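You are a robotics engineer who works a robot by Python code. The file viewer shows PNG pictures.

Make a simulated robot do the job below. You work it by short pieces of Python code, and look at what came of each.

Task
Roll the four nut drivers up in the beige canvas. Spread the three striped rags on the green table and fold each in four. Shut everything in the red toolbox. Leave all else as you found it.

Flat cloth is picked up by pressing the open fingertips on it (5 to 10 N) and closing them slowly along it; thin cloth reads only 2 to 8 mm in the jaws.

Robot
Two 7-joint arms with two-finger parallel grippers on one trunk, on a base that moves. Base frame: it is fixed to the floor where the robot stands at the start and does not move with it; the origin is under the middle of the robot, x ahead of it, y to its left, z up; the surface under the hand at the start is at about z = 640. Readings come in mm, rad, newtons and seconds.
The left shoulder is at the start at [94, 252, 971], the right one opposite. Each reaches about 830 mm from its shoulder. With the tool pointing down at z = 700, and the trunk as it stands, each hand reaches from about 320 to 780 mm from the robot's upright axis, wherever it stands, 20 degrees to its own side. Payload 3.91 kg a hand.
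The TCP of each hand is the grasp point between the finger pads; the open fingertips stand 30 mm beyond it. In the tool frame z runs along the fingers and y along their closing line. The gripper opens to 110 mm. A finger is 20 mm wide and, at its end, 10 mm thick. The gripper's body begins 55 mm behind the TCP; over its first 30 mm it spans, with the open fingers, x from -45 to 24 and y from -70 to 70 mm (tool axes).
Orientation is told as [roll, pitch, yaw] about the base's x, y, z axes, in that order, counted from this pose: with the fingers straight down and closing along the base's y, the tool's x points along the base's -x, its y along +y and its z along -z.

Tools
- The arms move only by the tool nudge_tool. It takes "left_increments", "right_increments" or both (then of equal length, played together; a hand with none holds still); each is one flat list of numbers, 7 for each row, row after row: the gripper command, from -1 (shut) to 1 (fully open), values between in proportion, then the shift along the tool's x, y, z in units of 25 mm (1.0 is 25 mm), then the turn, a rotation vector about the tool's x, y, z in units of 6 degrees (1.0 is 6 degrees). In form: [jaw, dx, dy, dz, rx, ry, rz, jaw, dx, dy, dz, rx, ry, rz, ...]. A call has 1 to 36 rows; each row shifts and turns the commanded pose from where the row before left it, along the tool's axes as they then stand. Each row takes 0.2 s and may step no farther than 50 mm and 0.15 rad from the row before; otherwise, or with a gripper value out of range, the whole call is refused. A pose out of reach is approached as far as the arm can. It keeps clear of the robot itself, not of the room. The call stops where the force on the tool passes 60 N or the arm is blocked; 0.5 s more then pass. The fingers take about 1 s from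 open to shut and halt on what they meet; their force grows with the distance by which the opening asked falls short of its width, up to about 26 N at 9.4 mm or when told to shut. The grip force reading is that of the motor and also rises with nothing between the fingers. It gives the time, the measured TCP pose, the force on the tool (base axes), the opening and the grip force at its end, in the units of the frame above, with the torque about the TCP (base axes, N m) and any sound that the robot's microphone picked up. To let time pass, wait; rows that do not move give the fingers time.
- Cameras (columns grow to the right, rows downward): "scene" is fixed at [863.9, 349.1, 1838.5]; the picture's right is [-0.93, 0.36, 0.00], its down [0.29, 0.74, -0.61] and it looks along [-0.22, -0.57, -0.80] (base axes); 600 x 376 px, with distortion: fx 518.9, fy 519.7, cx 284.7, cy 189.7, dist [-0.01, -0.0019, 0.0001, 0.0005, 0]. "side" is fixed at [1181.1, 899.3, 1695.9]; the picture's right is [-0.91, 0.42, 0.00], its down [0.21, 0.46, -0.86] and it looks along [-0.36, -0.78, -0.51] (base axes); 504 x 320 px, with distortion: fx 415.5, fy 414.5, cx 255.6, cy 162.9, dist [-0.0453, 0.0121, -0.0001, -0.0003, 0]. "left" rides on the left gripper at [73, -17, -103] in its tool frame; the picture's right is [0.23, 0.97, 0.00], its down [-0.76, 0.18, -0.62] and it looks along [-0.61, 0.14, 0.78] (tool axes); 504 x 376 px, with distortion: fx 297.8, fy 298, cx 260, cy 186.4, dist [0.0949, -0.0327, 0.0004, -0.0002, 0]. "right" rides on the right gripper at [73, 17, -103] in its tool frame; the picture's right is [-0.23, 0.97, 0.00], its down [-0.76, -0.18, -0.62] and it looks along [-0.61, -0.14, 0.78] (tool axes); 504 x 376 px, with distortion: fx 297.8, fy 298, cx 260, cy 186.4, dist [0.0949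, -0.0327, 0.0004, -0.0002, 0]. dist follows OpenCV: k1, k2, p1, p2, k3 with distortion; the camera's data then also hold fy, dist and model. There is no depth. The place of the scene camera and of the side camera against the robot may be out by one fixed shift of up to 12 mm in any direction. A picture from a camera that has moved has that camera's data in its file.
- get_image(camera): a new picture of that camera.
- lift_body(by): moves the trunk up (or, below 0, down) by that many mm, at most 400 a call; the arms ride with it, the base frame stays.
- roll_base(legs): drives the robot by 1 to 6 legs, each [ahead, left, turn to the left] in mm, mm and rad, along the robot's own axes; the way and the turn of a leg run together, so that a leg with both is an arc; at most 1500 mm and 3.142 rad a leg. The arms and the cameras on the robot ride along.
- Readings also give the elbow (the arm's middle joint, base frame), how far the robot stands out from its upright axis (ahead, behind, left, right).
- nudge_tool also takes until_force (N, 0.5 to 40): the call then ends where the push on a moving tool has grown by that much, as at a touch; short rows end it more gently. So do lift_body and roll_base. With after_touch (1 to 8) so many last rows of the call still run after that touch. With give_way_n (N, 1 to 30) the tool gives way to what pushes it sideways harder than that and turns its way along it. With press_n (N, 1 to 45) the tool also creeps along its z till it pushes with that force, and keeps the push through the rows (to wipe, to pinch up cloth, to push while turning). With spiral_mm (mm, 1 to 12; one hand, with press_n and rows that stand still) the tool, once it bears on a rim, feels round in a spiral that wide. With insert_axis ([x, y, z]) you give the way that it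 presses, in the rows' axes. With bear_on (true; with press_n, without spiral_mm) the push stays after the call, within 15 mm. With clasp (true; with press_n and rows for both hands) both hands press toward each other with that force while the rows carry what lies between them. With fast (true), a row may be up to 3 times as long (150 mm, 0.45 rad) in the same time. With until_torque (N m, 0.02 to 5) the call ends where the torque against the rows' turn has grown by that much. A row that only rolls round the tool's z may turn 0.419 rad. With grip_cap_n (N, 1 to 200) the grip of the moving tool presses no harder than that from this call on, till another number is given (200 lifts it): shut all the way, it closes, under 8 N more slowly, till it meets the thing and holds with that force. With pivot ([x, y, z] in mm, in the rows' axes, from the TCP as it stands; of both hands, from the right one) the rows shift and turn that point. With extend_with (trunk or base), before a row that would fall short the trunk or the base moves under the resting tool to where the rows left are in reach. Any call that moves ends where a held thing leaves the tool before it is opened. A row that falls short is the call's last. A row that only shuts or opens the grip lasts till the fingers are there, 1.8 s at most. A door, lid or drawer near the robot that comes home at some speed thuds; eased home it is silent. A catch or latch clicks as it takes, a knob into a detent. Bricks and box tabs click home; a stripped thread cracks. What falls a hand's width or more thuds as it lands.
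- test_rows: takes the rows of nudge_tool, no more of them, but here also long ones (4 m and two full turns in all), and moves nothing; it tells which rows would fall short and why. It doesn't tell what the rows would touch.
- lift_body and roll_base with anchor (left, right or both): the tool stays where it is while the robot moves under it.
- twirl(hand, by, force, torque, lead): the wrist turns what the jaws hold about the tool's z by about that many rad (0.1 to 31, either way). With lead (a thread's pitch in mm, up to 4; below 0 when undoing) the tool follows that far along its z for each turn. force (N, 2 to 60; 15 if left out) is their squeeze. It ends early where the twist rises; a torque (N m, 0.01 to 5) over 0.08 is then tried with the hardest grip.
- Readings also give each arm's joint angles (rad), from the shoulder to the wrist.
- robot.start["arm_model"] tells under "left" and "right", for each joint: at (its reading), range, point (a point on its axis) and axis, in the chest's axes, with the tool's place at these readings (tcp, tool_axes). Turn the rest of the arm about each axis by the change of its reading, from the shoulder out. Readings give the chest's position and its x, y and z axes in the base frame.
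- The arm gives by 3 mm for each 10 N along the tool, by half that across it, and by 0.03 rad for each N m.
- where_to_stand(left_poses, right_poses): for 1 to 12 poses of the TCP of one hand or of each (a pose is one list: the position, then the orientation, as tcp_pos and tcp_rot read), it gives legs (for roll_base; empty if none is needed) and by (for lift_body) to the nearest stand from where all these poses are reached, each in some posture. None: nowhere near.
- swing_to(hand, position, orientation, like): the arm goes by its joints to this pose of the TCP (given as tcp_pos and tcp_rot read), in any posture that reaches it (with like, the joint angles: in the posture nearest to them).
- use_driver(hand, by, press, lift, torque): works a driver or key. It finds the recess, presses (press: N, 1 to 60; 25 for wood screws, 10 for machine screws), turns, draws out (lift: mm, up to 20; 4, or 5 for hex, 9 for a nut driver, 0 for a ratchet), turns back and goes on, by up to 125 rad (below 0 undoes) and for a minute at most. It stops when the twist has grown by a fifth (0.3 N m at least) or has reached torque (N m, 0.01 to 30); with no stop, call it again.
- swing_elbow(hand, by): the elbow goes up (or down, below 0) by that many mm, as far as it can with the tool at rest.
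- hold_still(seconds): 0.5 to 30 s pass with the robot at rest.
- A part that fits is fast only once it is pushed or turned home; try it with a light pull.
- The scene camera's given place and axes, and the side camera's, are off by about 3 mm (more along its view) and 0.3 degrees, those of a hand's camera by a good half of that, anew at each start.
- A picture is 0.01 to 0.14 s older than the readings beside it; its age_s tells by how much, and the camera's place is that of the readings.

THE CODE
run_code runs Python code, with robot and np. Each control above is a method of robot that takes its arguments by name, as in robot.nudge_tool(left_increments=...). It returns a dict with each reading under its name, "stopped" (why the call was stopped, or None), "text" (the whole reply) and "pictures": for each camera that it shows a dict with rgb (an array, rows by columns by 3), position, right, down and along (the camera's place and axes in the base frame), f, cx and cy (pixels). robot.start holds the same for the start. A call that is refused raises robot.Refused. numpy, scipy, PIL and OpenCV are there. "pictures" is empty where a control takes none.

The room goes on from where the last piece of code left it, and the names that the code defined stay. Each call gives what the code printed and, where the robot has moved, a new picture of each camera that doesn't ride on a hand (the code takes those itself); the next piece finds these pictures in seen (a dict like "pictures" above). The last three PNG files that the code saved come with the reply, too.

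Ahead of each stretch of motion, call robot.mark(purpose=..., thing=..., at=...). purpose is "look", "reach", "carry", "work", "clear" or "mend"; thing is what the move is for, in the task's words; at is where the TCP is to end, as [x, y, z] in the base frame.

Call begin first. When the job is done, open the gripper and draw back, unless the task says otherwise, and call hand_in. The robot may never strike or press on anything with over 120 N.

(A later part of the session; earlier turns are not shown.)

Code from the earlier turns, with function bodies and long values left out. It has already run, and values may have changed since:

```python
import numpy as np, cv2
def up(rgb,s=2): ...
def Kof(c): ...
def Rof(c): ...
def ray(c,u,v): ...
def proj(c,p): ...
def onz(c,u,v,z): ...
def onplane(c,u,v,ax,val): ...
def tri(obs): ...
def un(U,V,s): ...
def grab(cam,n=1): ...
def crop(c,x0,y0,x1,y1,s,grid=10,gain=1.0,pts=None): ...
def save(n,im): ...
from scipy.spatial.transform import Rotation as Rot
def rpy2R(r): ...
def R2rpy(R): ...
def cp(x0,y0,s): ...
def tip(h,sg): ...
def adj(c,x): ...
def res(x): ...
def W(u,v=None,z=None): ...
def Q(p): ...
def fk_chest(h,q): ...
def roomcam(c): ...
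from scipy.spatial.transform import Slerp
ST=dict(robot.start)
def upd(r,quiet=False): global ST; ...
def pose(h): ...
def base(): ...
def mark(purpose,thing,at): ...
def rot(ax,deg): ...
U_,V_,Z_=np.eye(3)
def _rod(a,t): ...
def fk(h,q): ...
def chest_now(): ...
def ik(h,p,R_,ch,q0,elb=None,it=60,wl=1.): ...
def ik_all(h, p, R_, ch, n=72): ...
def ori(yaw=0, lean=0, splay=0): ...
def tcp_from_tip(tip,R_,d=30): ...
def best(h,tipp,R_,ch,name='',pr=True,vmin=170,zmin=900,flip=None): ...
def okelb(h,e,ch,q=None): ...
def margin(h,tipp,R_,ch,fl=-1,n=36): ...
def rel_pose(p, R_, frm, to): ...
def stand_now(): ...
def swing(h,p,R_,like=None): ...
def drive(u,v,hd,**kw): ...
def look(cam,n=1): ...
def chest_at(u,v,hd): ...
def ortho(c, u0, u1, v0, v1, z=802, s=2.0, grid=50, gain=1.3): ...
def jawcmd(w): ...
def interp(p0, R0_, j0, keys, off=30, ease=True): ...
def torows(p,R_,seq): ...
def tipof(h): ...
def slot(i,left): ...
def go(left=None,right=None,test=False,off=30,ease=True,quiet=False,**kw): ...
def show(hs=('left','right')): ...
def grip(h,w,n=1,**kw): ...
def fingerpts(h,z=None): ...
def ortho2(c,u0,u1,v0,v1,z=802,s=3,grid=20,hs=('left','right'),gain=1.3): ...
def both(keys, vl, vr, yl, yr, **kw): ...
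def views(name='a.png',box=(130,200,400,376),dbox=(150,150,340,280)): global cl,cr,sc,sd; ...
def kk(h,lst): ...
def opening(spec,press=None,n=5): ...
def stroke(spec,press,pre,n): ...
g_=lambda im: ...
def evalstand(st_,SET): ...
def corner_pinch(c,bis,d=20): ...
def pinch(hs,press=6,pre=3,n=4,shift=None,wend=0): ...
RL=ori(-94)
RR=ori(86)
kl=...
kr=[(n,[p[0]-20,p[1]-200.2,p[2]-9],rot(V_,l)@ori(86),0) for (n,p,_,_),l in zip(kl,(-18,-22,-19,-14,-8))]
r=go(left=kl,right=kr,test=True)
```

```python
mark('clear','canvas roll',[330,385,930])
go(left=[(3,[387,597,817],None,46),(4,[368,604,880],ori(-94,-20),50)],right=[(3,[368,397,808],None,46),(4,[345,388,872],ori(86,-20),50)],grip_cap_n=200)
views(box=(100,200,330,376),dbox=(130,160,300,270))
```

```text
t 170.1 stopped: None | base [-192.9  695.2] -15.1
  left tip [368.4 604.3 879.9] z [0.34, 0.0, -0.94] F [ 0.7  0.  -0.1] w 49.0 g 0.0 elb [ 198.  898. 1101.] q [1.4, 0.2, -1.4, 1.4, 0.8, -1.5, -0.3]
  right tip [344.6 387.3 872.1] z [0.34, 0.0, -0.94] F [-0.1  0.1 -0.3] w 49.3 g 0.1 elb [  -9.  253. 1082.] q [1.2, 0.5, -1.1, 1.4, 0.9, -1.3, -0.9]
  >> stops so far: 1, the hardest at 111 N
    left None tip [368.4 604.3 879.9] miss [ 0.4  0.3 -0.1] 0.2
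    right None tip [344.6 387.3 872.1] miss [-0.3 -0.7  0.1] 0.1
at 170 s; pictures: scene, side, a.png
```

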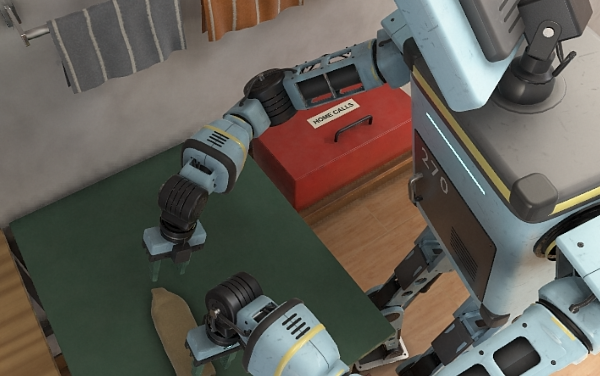

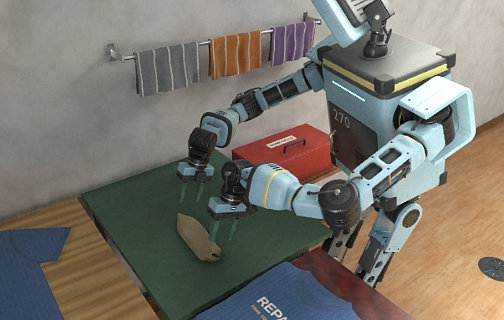

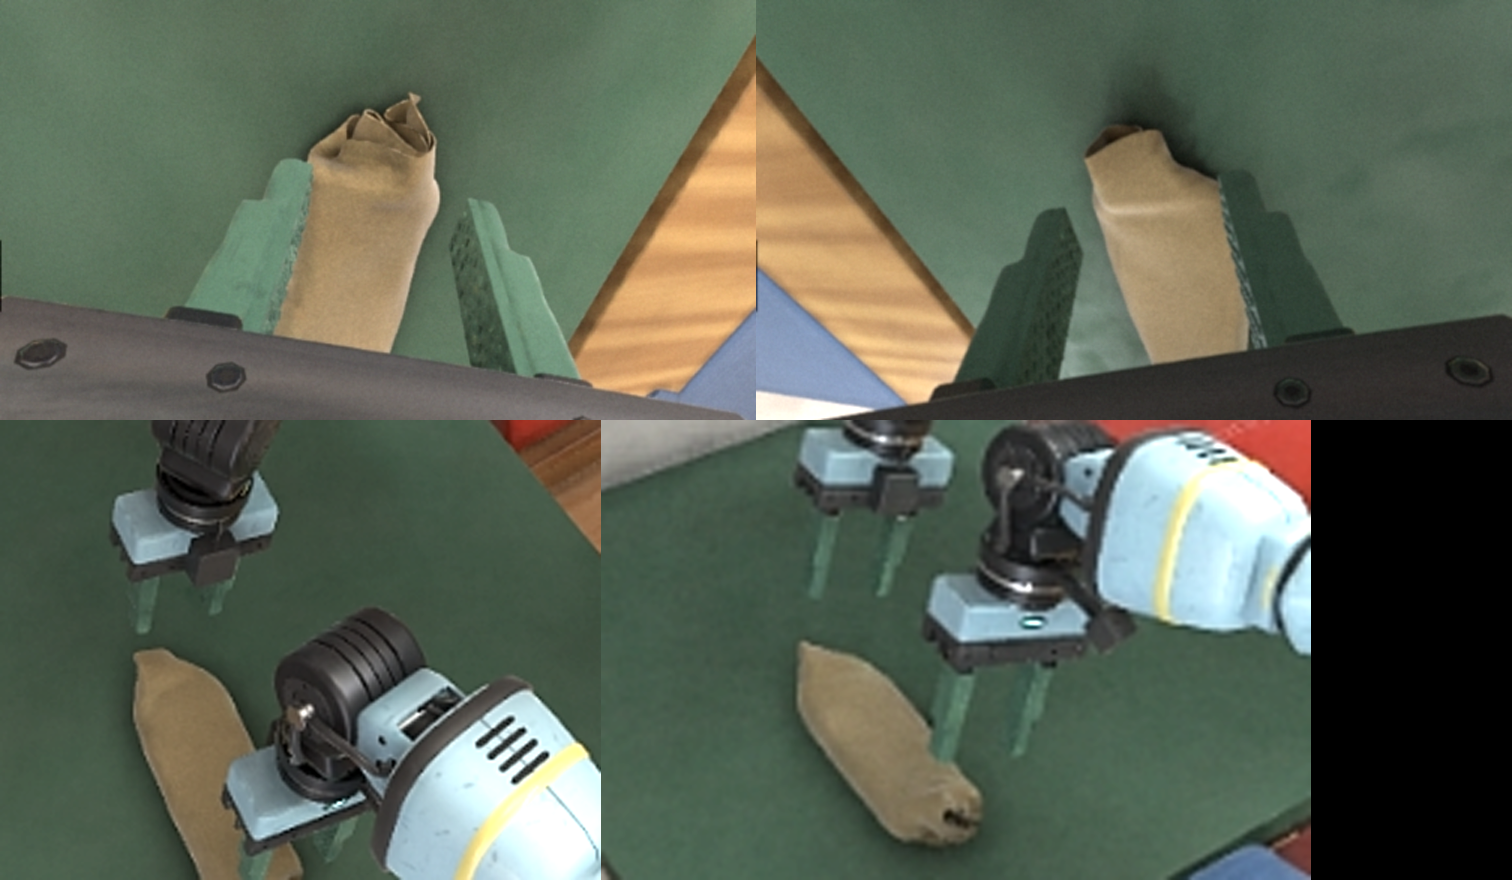

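```python
def oup(h,phi,sig=0):
    B=np.eye(3) if h=='left' else np.diag([-1.,-1,1])
    return rot(U_,90-phi)@rot(V_,sig)@B
print(oup('left',70,10)[:,2].round(2).tolist())
def margin2(h,tipp,R_,ch,n=24):
    s=[a for a in ik_all(h,tcp_from_tip(tipp,R_),R_,ch,n) if okelb(h,a[2],ch) and a[0][5]<0 and abs(a[0][2])<1.9 and a[0][0]>-.2]
    return max(s,key=lambda a:a[1]) if s else (np.zeros(7),-1,np.zeros(3))
res_=[]
for u in(-260,-230):
  for v in(540,580):
    for hd in(-70,-60,-50):
      for phi,sl,sr in((65,0,15),(65,10,20),(55,5,15)):
        ch=chest_at(u,v,hd); o=[margin2(h,(uu,vv,zz),oup(h,phi,s),ch) for h,uu,s in(('left',328,sl),('right',122,sr)) for vv,zz in((95,1178),(130,1120))]
        res_.append((round(min(a[1] for a in o),2),(u,v,hd,phi,sl,sr),o[0][0].round(1).tolist(),o[0][2].round(0),o[2][0].round(1).tolist(),o[2][2].round(0)))
res_.sort(key=lambda a:-a[0])
for a in res_[:8]: print(a)
```

```text
[0.17, -0.34, 0.93]
(np.float64(0.39), (-230, 540, -50, 55, 5, 15), [1.4, 0.3, -1.5, 0.8, -1.8, -1.3, 1.7], array([ 222.,  496., 1107.]), [1.0, 0.1, -1.2, 1.3, -1.7, -1.4, -0.2], array([-241.,  175., 1014.]))
(np.float64(0.36), (-230, 540, -50, 65, 10, 20), [1.3, 0.0, -1.0, 0.4, -2.3, -1.4, 1.9], array([ 157.,  445., 1086.]), [1.2, 0.2, -1.4, 1.3, -1.7, -1.5, -0.2], array([-252.,  131., 1049.]))
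(np.float64(0.3), (-260, 540, -50, 55, 5, 15), [1.3, 0.2, -1.3, 0.5, -2.1, -1.3, 1.9], array([ 173.,  480., 1098.]), [1.2, -0.0, -1.4, 1.1, -1.6, -1.5, -0.1], array([-236.,  168., 1052.]))
(np.float64(0.26), (-230, 540, -60, 65, 10, 20), [1.1, 0.4, -1.0, 0.9, -2.1, -1.3, 1.7], array([ 225.,  479., 1055.]), [1.2, -0.1, -1.4, 1.1, -1.8, -1.4, -0.0], array([-257.,  187., 1045.]))
(np.float64(0.26), (-230, 580, -60, 65, 10, 20), [1.2, 0.2, -1.0, 0.6, -2.1, -1.4, 1.8], array([ 191.,  463., 1076.]), [1.3, -0.1, -1.6, 0.9, -1.6, -1.5, 0.1], array([-247.,  205., 1083.]))
(np.float64(0.2), (-230, 540, -60, 55, 5, 15), [1.2, 0.6, -1.3, 1.1, -1.9, -1.2, 1.6], array([ 268.,  513., 1090.]), [1.1, -0.1, -1.4, 1.1, -1.7, -1.4, -0.1], array([-241.,  203., 1044.]))
(np.float64(0.2), (-230, 580, -60, 55, 5, 15), [1.3, 0.5, -1.3, 0.9, -1.9, -1.2, 1.7], array([ 242.,  507., 1093.]), [1.3, -0.1, -1.6, 1.0, -1.4, -1.5, 0.1], array([-233.,  217., 1083.]))
(np.float64(0.17), (-230, 540, -60, 65, 0, 15), [1.2, 0.4, -1.1, 0.7, -2.2, -1.4, 1.8], array([ 225.,  464., 1070.]), [1.2, -0.2, -1.4, 0.9, -1.8, -1.4, 0.0], array([-237.,  203., 1048.]))
at 170 s; pictures: none, as the robot has not moved
```

```python
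RS=(-235,545,-57)
def wrist(tip,R_): return np.array(tip,float)-220*R_[:,2]
def slerp(Ra,Rb,t): return Slerp([0,1],Rot.from_matrix([Ra,Rb]))(t).as_matrix()
UL,UR=oup('left',62,8),oup('right',62,18)
preL,preR=np.array([322,165,1118.]),np.array([112,165,1118.])
K={}
for h,p,R_ in(('left',preL,UL),('right',preR,UR)):
    p1,R1=rel_pose(p,R_,stand_now(),RS); w1=wrist(p1,R1); w0=wrist(tipof(h),pose(h)[1]); print(h,p1,w0,w1)
    Rm=slerp(pose(h)[1],R1,.5); print(Rm[:,2].round(2).tolist())
    K[h]=[(9,(w0+w1)/2+[0,0,25],Rm,44),(9,w1,R1,40)]
r=go(left=K['left'],right=K['right'],off=-190,test=True)
```

```text
left [ 475.5  784.6 1118. ] [ 293.4  604.2 1086.7] [384.3 840.3 925.6]
[0.92, -0.38, -0.09]
right [ 319.2  644.3 1118. ] [ 269.7  387.2 1078.9] [203.  672.  933.3]
[0.94, -0.3, -0.12]
18 rows: every row is in reach
at 170 s; pictures: scene, side
```

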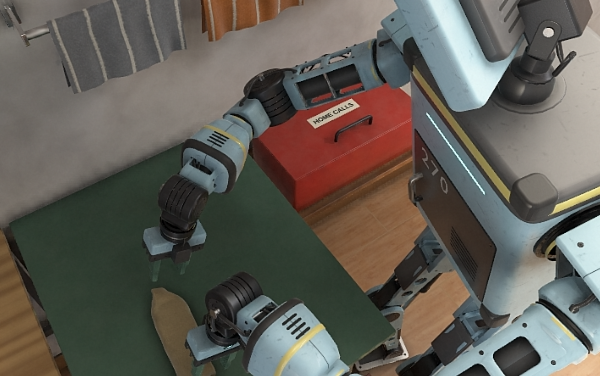

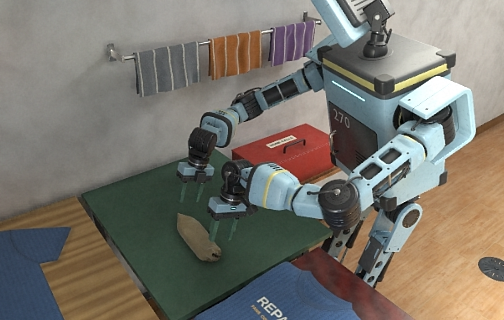

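```python
mark('reach','grey striped rag',tcp_from_tip(preR,UR))
go(left=K['left'],right=K['right'],off=-190)
for h in('left','right'): print(h,'elbow at the rail stand',rel_pose(Q(ST[h+'_elbow']),np.eye(3),RS,stand_now())[0])
```

```text
t 174.2 stopped: None | base [-192.9  695.2] -15.1
  left tip [ 476.2  784.2 1117.5] z [0.41, -0.26, 0.88] F [ 5.3  4.5 -0.2] w 39.8 g 0.0 elb [ 156. 1009. 1045.] q [1.1, 0.5, -1.2, 1.0, -2.0, -1.4, 1.7]
  right tip [ 319.7  645.5 1117.1] z [0.53, -0.12, 0.84] F [-2.3  3.5  1.8] w 40.3 g 0.2 elb [  38.  438. 1046.] q [1.2, -0.1, -1.7, 1.1, -1.5, -1.7, -0.1]
  >> stops so far: 1, the hardest at 111 N
    left None tip [ 476.2  784.2 1117.5] miss [ 0.8 -0.4 -0.6] 0.2
    right None tip [ 319.7  645.5 1117.1] miss [ 0.6  1.2 -0.9] 0.2
left elbow at the rail stand [ 234.3  545.3 1045. ]
right elbow at the rail stand [-235.1  199.4 1046.1]
at 174 s; pictures: scene, side
```

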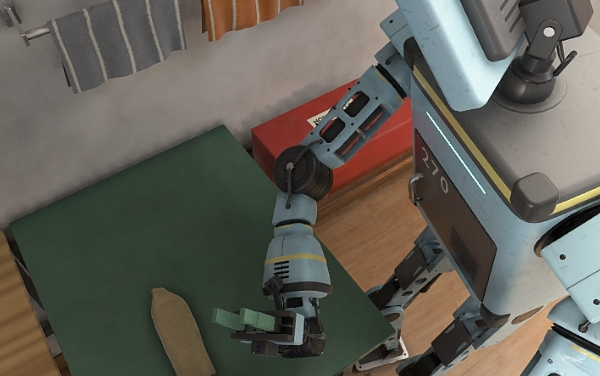

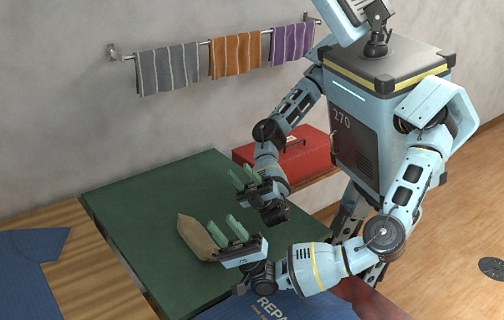

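```python
def drive(u,v,hd,n=1,**kw):
    b,a=base(); d=rot(Z_,-np.degrees(a))@np.array([u-b[0],v-b[1],0]); t=np.radians(hd)-a; d=d[:2]
    if abs(t)>1e-4:
        Vm=np.array([[np.sin(t)/t,-(1-np.cos(t))/t],[(1-np.cos(t))/t,np.sin(t)/t]]); d=np.linalg.solve(Vm,d)
    return upd(robot.roll_base(legs=[[float(d[0]/n),float(d[1]/n),float(t/n)]]*n,**kw))
drive(*RS,n=2)
cl,cr,sc=look('left',2),look('right',2),look('scene',2)
save('a.png',np.hstack([crop(cl,0,0,504,280,1.55,grid=20,gain=1.2),crop(cr,0,0,504,280,1.55,grid=20,gain=1.2)]))
```

```text
t 177.2 stopped: None | base [-234.5  541.2] -57.5
  left tip [ 318.2  157.9 1118. ] z [0.13, -0.47, 0.87] F [ 6.8 -0.3 -0.2] w 39.8 g 0.0 elb [ 235.  541. 1045.] q [1.1, 0.5, -1.2, 1.0, -2.0, -1.4, 1.7]
  right tip [ 109.6  160.9 1117.2] z [0.3, -0.45, 0.84] F [1.1 4.2 2. ] w 40.3 g 0.1 elb [-237.  200. 1046.] q [1.2, -0.1, -1.7, 1.1, -1.5, -1.7, -0.1]
  >> stops so far: 1, the hardest at 111 N
at 177 s; pictures: scene, side, a.png
```

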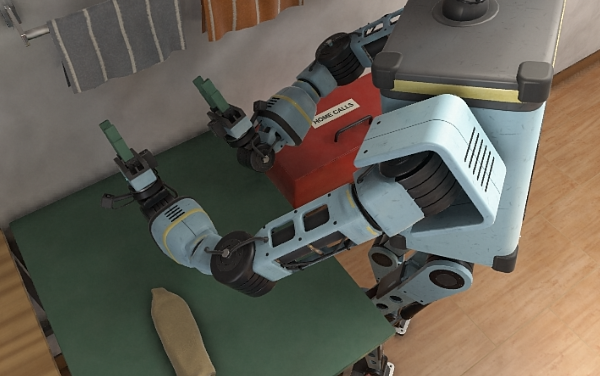

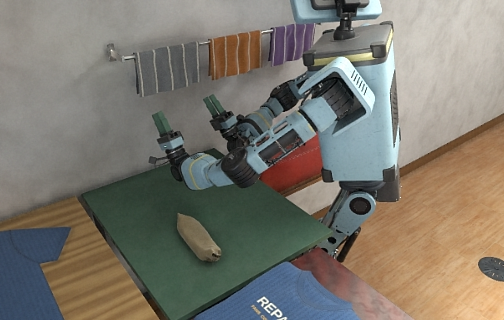

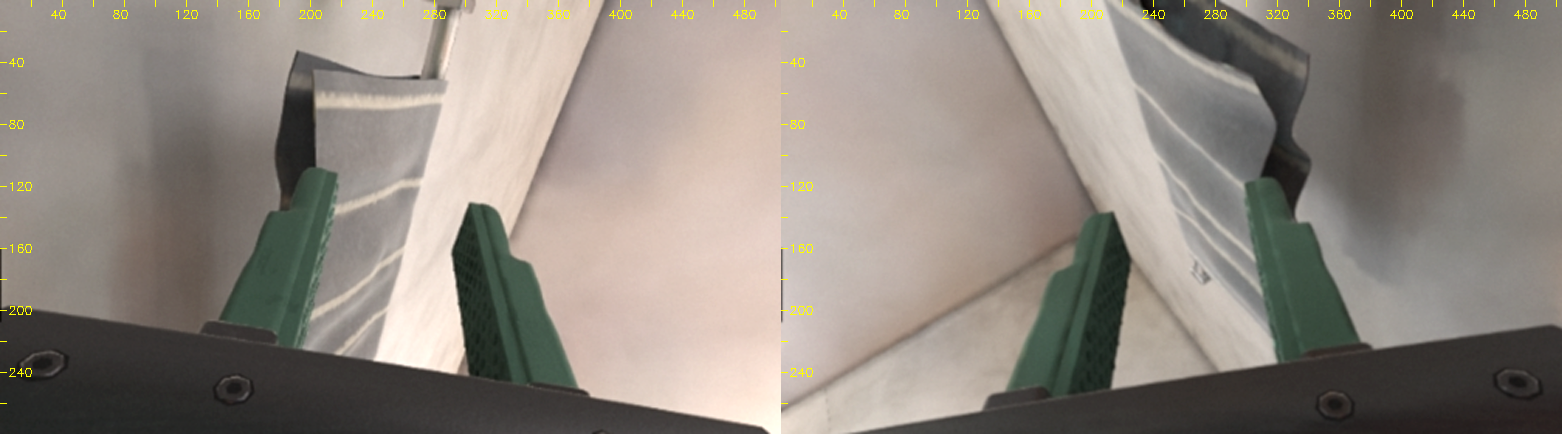

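```python
cl0,cr0=cl,cr
go(left=[(3,[322,112,1140],UL,40)],right=[(3,[122,112,1140],UR,40)])
cl,cr=look('left',2),look('right',2)
save('a.png',np.vstack([np.hstack([crop(cl0,150,0,310,130,5,grid=10,gain=1.2),crop(cr0,220,0,380,130,5,grid=10,gain=1.2)]),np.hstack([crop(cl,150,0,310,150,5,grid=10,gain=1.2),crop(cr,220,20,380,170,5,grid=10,gain=1.2)])]))
```

```text
t 178.2 stopped: None | base [-234.5  541. ] -57.5
  left tip [ 322.1  111.8 1139.7] z [0.13, -0.46, 0.88] F [ 6.9 -0.5  0. ] w 39.8 g 0.0 elb [ 216.  492. 1059.] q [1.2, 0.4, -1.2, 0.8, -2.0, -1.4, 1.7]
  right tip [ 122.2  111.6 1140. ] z [0.31, -0.45, 0.84] F [0.7 4.4 1.9] w 40.3 g 0.0 elb [-234.  187. 1063.] q [1.2, -0.1, -1.7, 1.0, -1.5, -1.6, 0.0]
  >> stops so far: 1, the hardest at 111 N
    left None tip [ 322.1  111.8 1139.7] miss [ 0.3 -0.2 -0.4] 0.4
    right None tip [ 122.2  111.6 1140. ] miss [ 0.2 -0.4 -0. ] 0.0
at 178 s; pictures: scene, side, a.png
```

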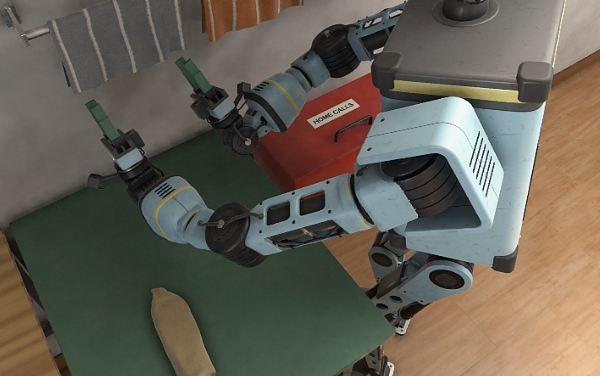

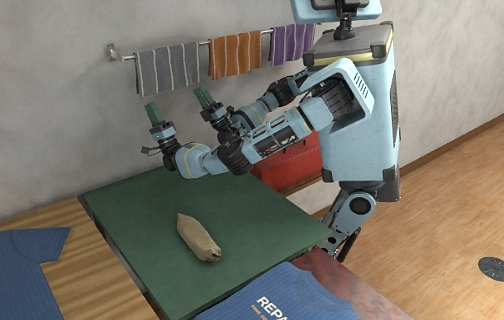

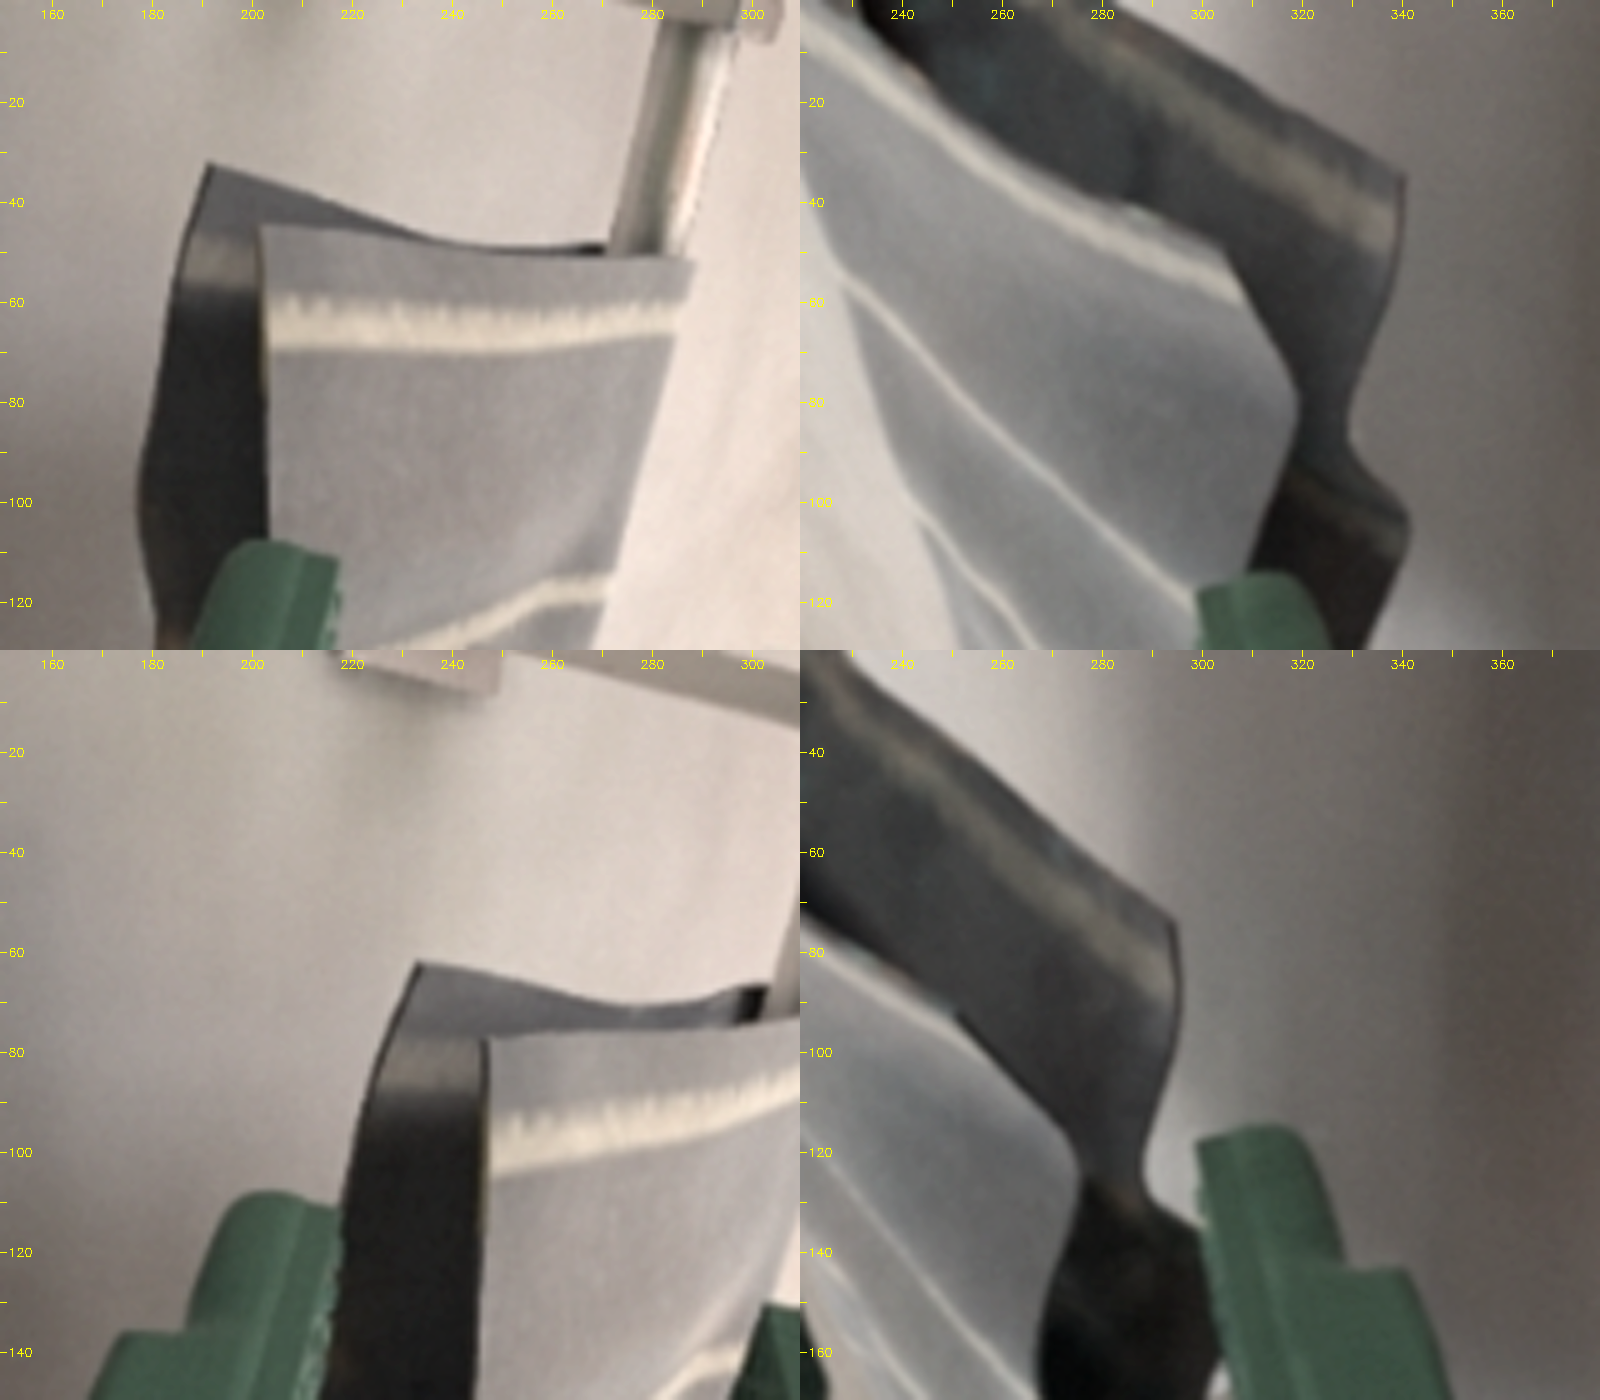

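```python
a0=cp(150,0,5); b0=cp(220,0,5); a1=lambda U,V:a0(U,V-650); b1=lambda U,V:cp(220,20,5)(U-800,V-650)
for n,o in [('L front',[(cl0,*a0(259,225)),(cl,*a1(485,1039))]),('L rear',[(cl0,*a0(208,163)),(cl,*a1(417,962))]),
 ('L stripe',[(cl0,*a0(267,325)),(cl,*a1(487,1150))]),('L rear stripe',[(cl0,*a0(184,262)),(cl,*a1(375,1068))]),
 ('R front',[(cr0,*b0(425,250)),(cr,*b1(955,1012))]),('R rear',[(cr0,*b0(605,173)),(cr,*b1(1175,922))]),
 ('R front bulge',[(cr0,*b0(499,405)),(cr,*b1(1081,1175))]),('R rear dent',[(cr0,*b0(548,428)),(cr,*b1(1143,1172))])]:
    print(n,*tri(o))
def padedge(h,sg):
    p,R_=pose(h); return p+30*R_[:,2]+sg*R_[:,1]*ST[h+'_grip_width']/2
print(padedge('left',-1),padedge('right',1))
```

```text
L front [ 343.7   89.  1158. ] [0.1, 0.1]
L rear [ 347.6   75.6 1164.8] [0.1, 0.1]
L stripe [ 332.7   92.  1157.9] [0.1, 0.1]
L rear stripe [ 334.1   70.4 1168.6] [0.2, 0.2]
R front [ 112.1  101.8 1159.2] [0.1, 0.1]
R rear [ 114.6   76.8 1156.5] [0.3, 0.3]
R front bulge [ 136.8   94.7 1154.8] [0.7, 0.7]
R rear dent [ 149.1   83.9 1159.6] [0.3, 0.3]
[ 322.    94.3 1130.4] [ 122.2   93.9 1130.5]
at 178 s; pictures: none, as the robot has not moved
```

```python
def yout(R_): return R_[:,1]*np.sign(R_[1,1])
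def hemtip(H,R_,d,w,gap=4): return np.array(H,float)+d*R_[:,2]+(w/2-gap)*yout(R_)
HL,HR=[331,92.3,1158],[124,98.3,1157]
mark('reach','grey striped rag',tcp_from_tip(hemtip(HR,UR,18,30),UR))
go(left=[(2,hemtip(HL,UL,-8,30),UL,30),(3,hemtip(HL,UL,18,30),UL,30)],right=[(2,hemtip(HR,UR,-8,30),UR,30),(3,hemtip(HR,UR,18,30),UR,30)])
def handviews(name='a.png',g=1.3):
    global cl,cr
    cl,cr=look('left'),look('right')
    save(name,np.hstack([crop(cl,120,20,400,250,2.4,grid=0,gain=g),crop(cr,120,20,400,250,2.4,grid=0,gain=g)]))
handviews()
```

```text
t 179.6 stopped: None | base [-234.5  541. ] -57.5
  left tip [ 333.6   94.  1178.9] z [0.14, -0.47, 0.87] F [ 7.4 -0.4 -0.1] w 29.9 g 0.0 elb [ 222.  481. 1077.] q [1.2, 0.4, -1.2, 0.8, -2.0, -1.3, 1.7]
  right tip [ 129.8   99.8 1177.3] z [0.31, -0.45, 0.84] F [0.8 3.8 1.9] w 30.2 g 0.1 elb [-233.  174. 1080.] q [1.3, -0.1, -1.6, 1.0, -1.5, -1.6, -0.0]
  >> stops so far: 1, the hardest at 111 N
    left None tip [ 333.6   94.  1178.9] miss [-0.   0.4  0. ] 0.3
    right None tip [ 129.8   99.8 1177.3] miss [ 0.2 -0.1  0. ] 0.1
at 180 s; pictures: scene, side, a.png
```

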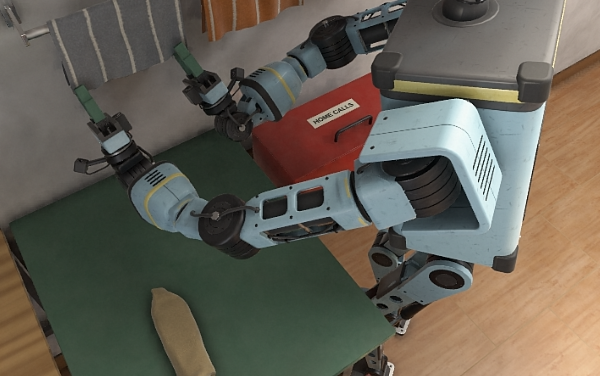

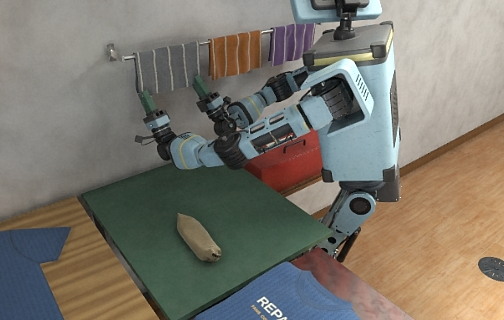

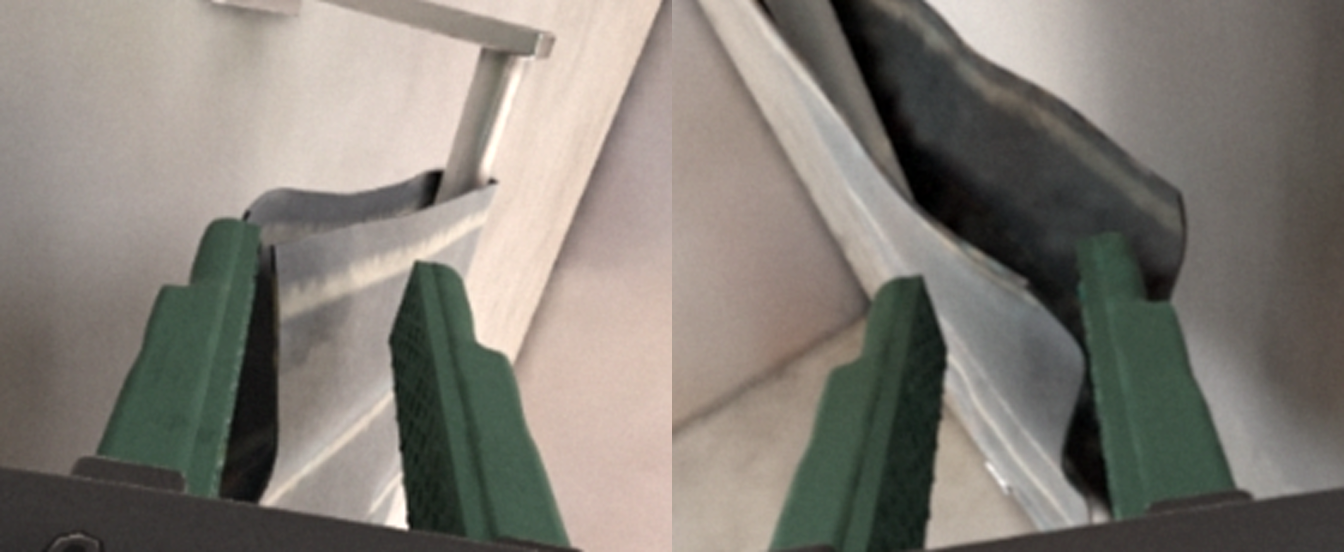

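```python
tl,tr=tipof('left'),tipof('right')
go(left=[(2,tl-3*yout(UL),UL,14)],right=[(2,tr-3*yout(UR),UR,14)],quiet=True,ease=False)
grip('both',0)
handviews()
tl,tr=tipof('left'),tipof('right'); print(np.linalg.norm(tl-tr))
d=np.array([-25,125,25.])
kl=[(2,tl+[-2,22,4],oup('left',58,8),0),(5,tl+d,oup('left',36,12),0)]; kr=[(2,tr+[-2,22,4],oup('right',58,18),0),(5,tr+d,oup('right',36,22),0)]
r=go(left=kl,right=kr,test=True)
```

```text
t 186.8 stopped: None | base [-234.5  541. ] -57.5
  left tip [ 334.5   91.7 1177.9] z [0.14, -0.47, 0.87] F [ 7.   0.  -0.1] w 2.2 g 4.5 elb [ 219.  477. 1078.] q [1.2, 0.4, -1.2, 0.8, -2.0, -1.3, 1.7]
  right tip [ 129.1   97.6 1175.9] z [0.31, -0.45, 0.84] F [0.9 4.2 1.8] w 1.9 g 26.1 elb [-234.  174. 1080.] q [1.3, -0.1, -1.6, 1.0, -1.5, -1.6, -0.0]
  >> stops so far: 1, the hardest at 111 N
205.57956977417376
7 rows: every row is in reach
at 187 s; pictures: scene, side, a.png
```

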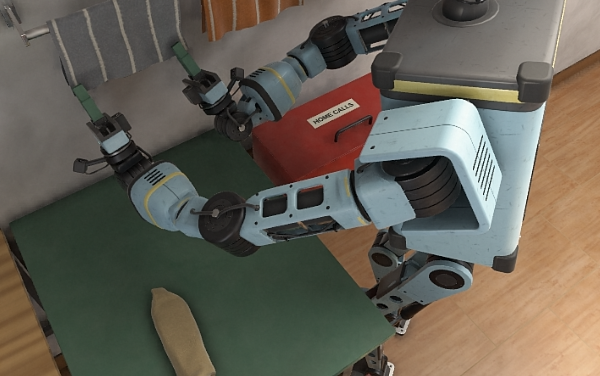

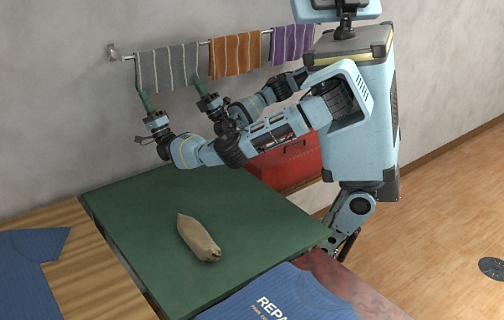

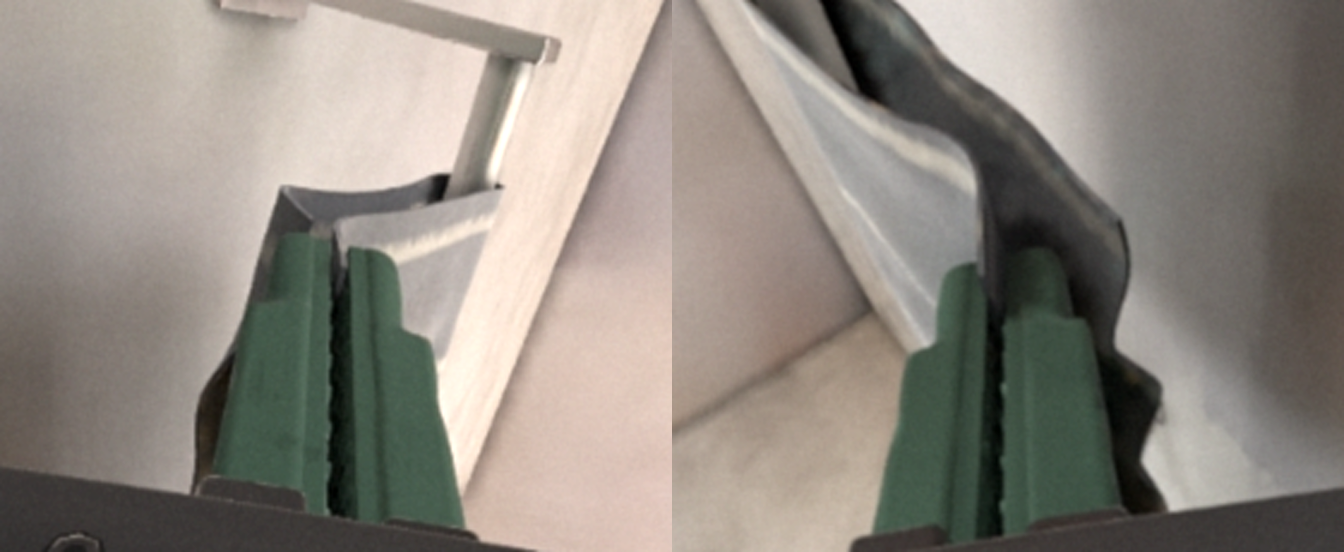

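```python
mark('carry','grey striped rag',tcp_from_tip(tr+d,oup('right',36,22)))
go(left=[(2,tl+[0,8,2],oup('left',60,8),0)],right=[(2,tr+[0,8,2],oup('right',60,18),0)])
assert ST['left_grip_force']>10 and ST['left_grip_width']>.5
go(left=[(6,tl+d,oup('left',36,12),0)],right=[(6,tr+d,oup('right',36,22),0)])
handviews()
```

```text
t 187.8 stopped: None | base [-234.5  541. ] -57.5
  left tip [ 333.3   99.4 1179.6] z [0.14, -0.49, 0.86] F [ 7.3 -0.1 -0.3] w 2.2 g 3.8 elb [ 231.  494. 1076.] q [1.2, 0.4, -1.2, 0.9, -2.0, -1.3, 1.7]
  right tip [ 129.4  106.1 1177.5] z [0.31, -0.48, 0.82] F [1. 4. 2.] w 1.9 g 25.6 elb [-234.  176. 1077.] q [1.3, -0.1, -1.6, 1.1, -1.5, -1.6, -0.1]
  >> stops so far: 1, the hardest at 111 N
    left None tip [ 333.3   99.4 1179.6] miss [-1.2 -0.4 -0.4] 0.4
    right None tip [ 129.4  106.1 1177.5] miss [ 0.4  0.6 -0.4] 0.2
Traceback (most recent call last):
  File "code76", line 4, in <module>
    assert ST['left_grip_force']>10 and ST['left_grip_width']>.5
           ^^^^^^^^^^^^^^^^^^^^^^^^^^^^^^^^^^^^^^^^^^^^^^^^^^^^^
AssertionError
at 188 s; pictures: scene, side
```

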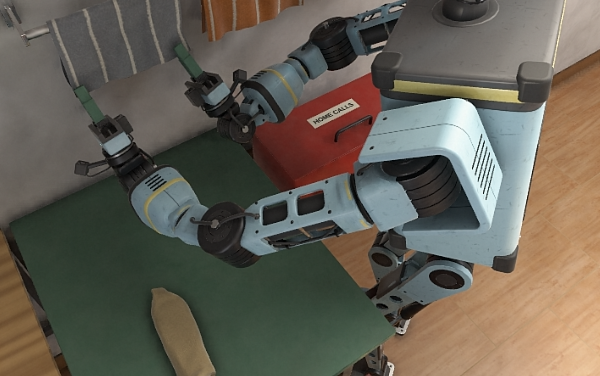

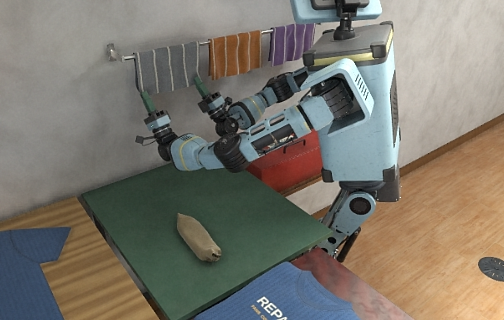

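```python
grip('left',0,grip_cap_n=24)
handviews()
```

```text
t 188.3 stopped: None | base [-234.5  541. ] -57.5
  left tip [ 333.2   99.6 1179.9] z [0.14, -0.49, 0.86] F [ 7.1 -0.3 -0.2] w 2.2 g 3.8 elb [ 231.  494. 1076.] q [1.2, 0.4, -1.2, 0.9, -2.0, -1.3, 1.7]
  >> stops so far: 1, the hardest at 111 N
at 188 s; pictures: scene, side, a.png
```

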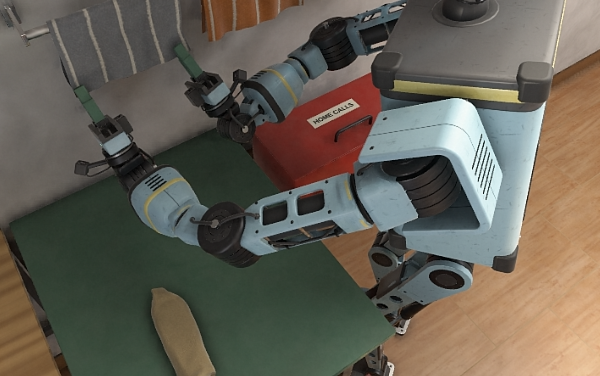

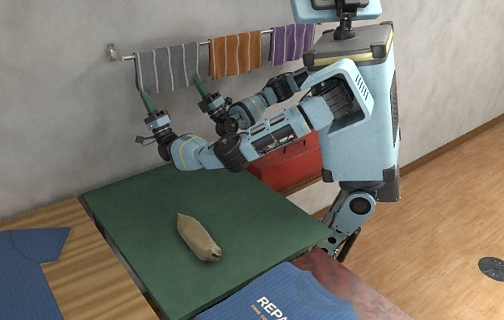

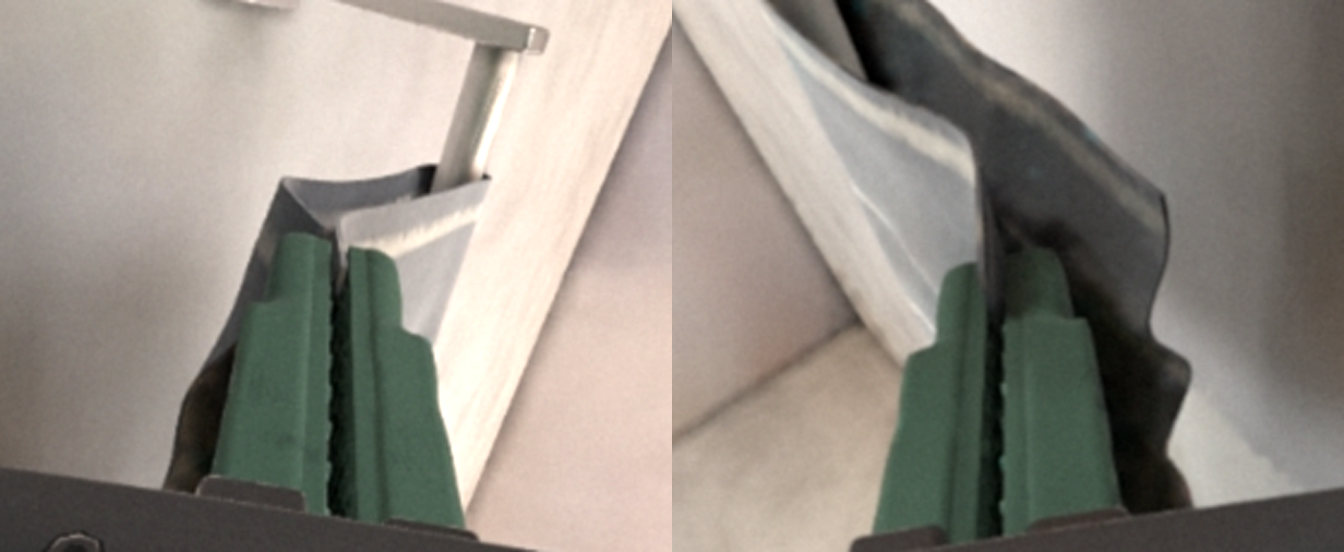

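```python
c_prev=look('left',3)
go(left=[(3,tl+[-3,34,-4],oup('left',55,8),0)],right=[(3,tr+[-3,34,-4],oup('right',55,18),0)],until_force=4)
cl=look('left',3)
save('a.png',np.hstack([crop(c_prev,180,70,340,200,5,grid=0,gain=1.4),crop(cl,180,70,340,200,5,grid=0,gain=1.4)]))
```

```text
t 190.0 stopped: None | base [-234.5  541. ] -57.5
  left tip [ 332.3  125.3 1174.1] z [0.13, -0.57, 0.81] F [-0.4  0.1 -0.1] w 2.2 g 4.1 elb [ 257.  546. 1074.] q [1.2, 0.6, -1.2, 1.2, -1.9, -1.2, 1.6]
  right tip [ 126.   131.1 1172.1] z [0.31, -0.55, 0.78] F [-0.  -0.2  0. ] w 1.9 g 25.9 elb [-236.  181. 1069.] q [1.3, -0.1, -1.6, 1.2, -1.4, -1.6, -0.2]
  >> stops so far: 1, the hardest at 111 N
    left None tip [ 332.3  125.3 1174.1] miss [ 0.9 -0.3  0.3] 0.5
    right None tip [ 126.   131.1 1172.1] miss [-0.1 -0.4  0.3] 0.2
at 191 s; pictures: scene, side, a.png
```

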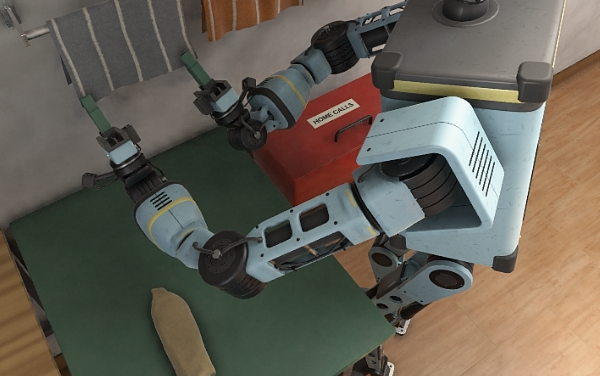

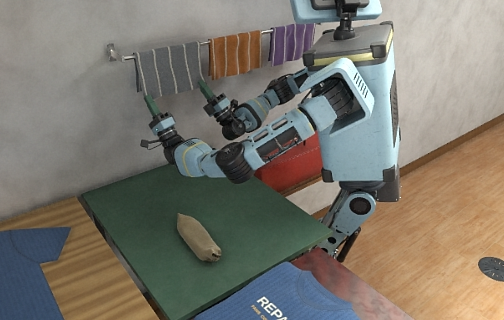

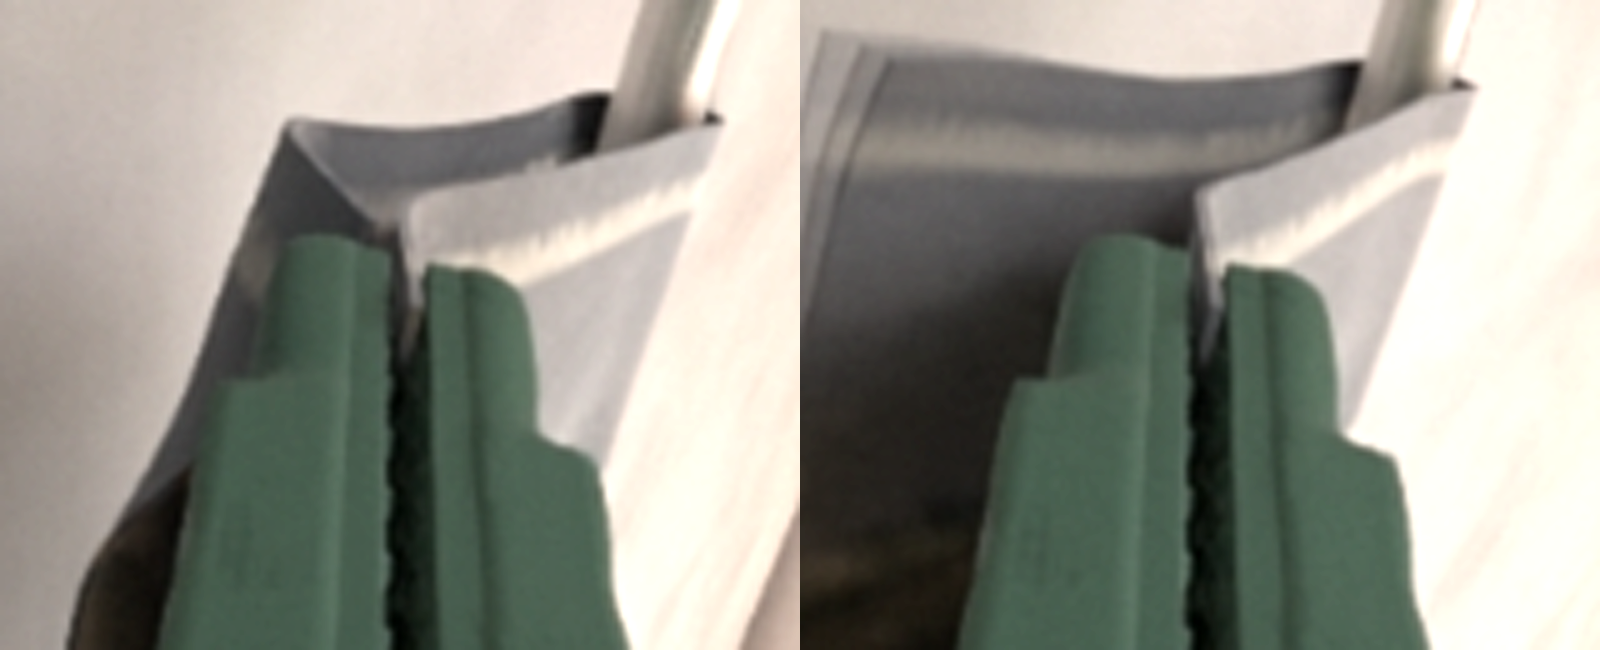

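```python
go(left=[(5,tl+d,oup('left',36,12),0)],right=[(5,tr+d,oup('right',36,22),0)],until_force=6,ease=False) if False else go(left=[(5,tl+d,oup('left',36,12),0)],right=[(5,tr+d,oup('right',36,22),0)])
def leg(frm,to):
    d=rot(Z_,-frm[2])@np.array([to[0]-frm[0],to[1]-frm[1],0]); t=np.radians(to[2]-frm[2]); d=d[:2]
    if abs(t)>1e-4: d=np.linalg.solve(np.array([[np.sin(t)/t,-(1-np.cos(t))/t],[(1-np.cos(t))/t,np.sin(t)/t]]),d)
    return [float(d[0]),float(d[1]),float(t)]
def route(*stands,**kw):
    s=[stand_now(),*stands]; return upd(robot.roll_base(legs=[leg(a,b) for a,b in zip(s,s[1:])],**kw))
for s in[(-280,620,-47),(-300,635,-6)]:
    print([rel_pose(tipof(h),np.eye(3),s,stand_now())[0] for h in('left','right')])
handviews()
```

```text
t 192.5 stopped: None | base [-234.6  541. ] -57.5
  left tip [ 309.1  216.7 1202.3] z [0.21, -0.79, 0.58] F [-1.3 -0.   0.2] w 2.2 g 3.9 elb [ 298.  695. 1114.] q [1.0, 1.1, -1.1, 1.9, -1.5, -0.8, 1.1]
  right tip [ 103.5  223.  1200.7] z [0.38, -0.75, 0.55] F [-0.3 -1.  -0.4] w 1.9 g 26.1 elb [-229.  209. 1046.] q [1.2, -0.2, -1.5, 1.6, -1.2, -1.7, -0.5]
  >> stops so far: 1, the hardest at 111 N
    left None tip [ 309.1  216.7 1202.3] miss [-0.6 -0.  -0.6] 0.4
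    right None tip [ 103.5  223.  1200.7] miss [-0.6  0.3 -0.3] 0.3
[array([ 313.9,  400.5, 1202.3]), array([ 110.5,  369.1, 1200.7])]
[array([ 292.2,  859. , 1202.3]), array([ 159.3,  701.9, 1200.7])]
at 193 s; pictures: scene, side, a.png
```

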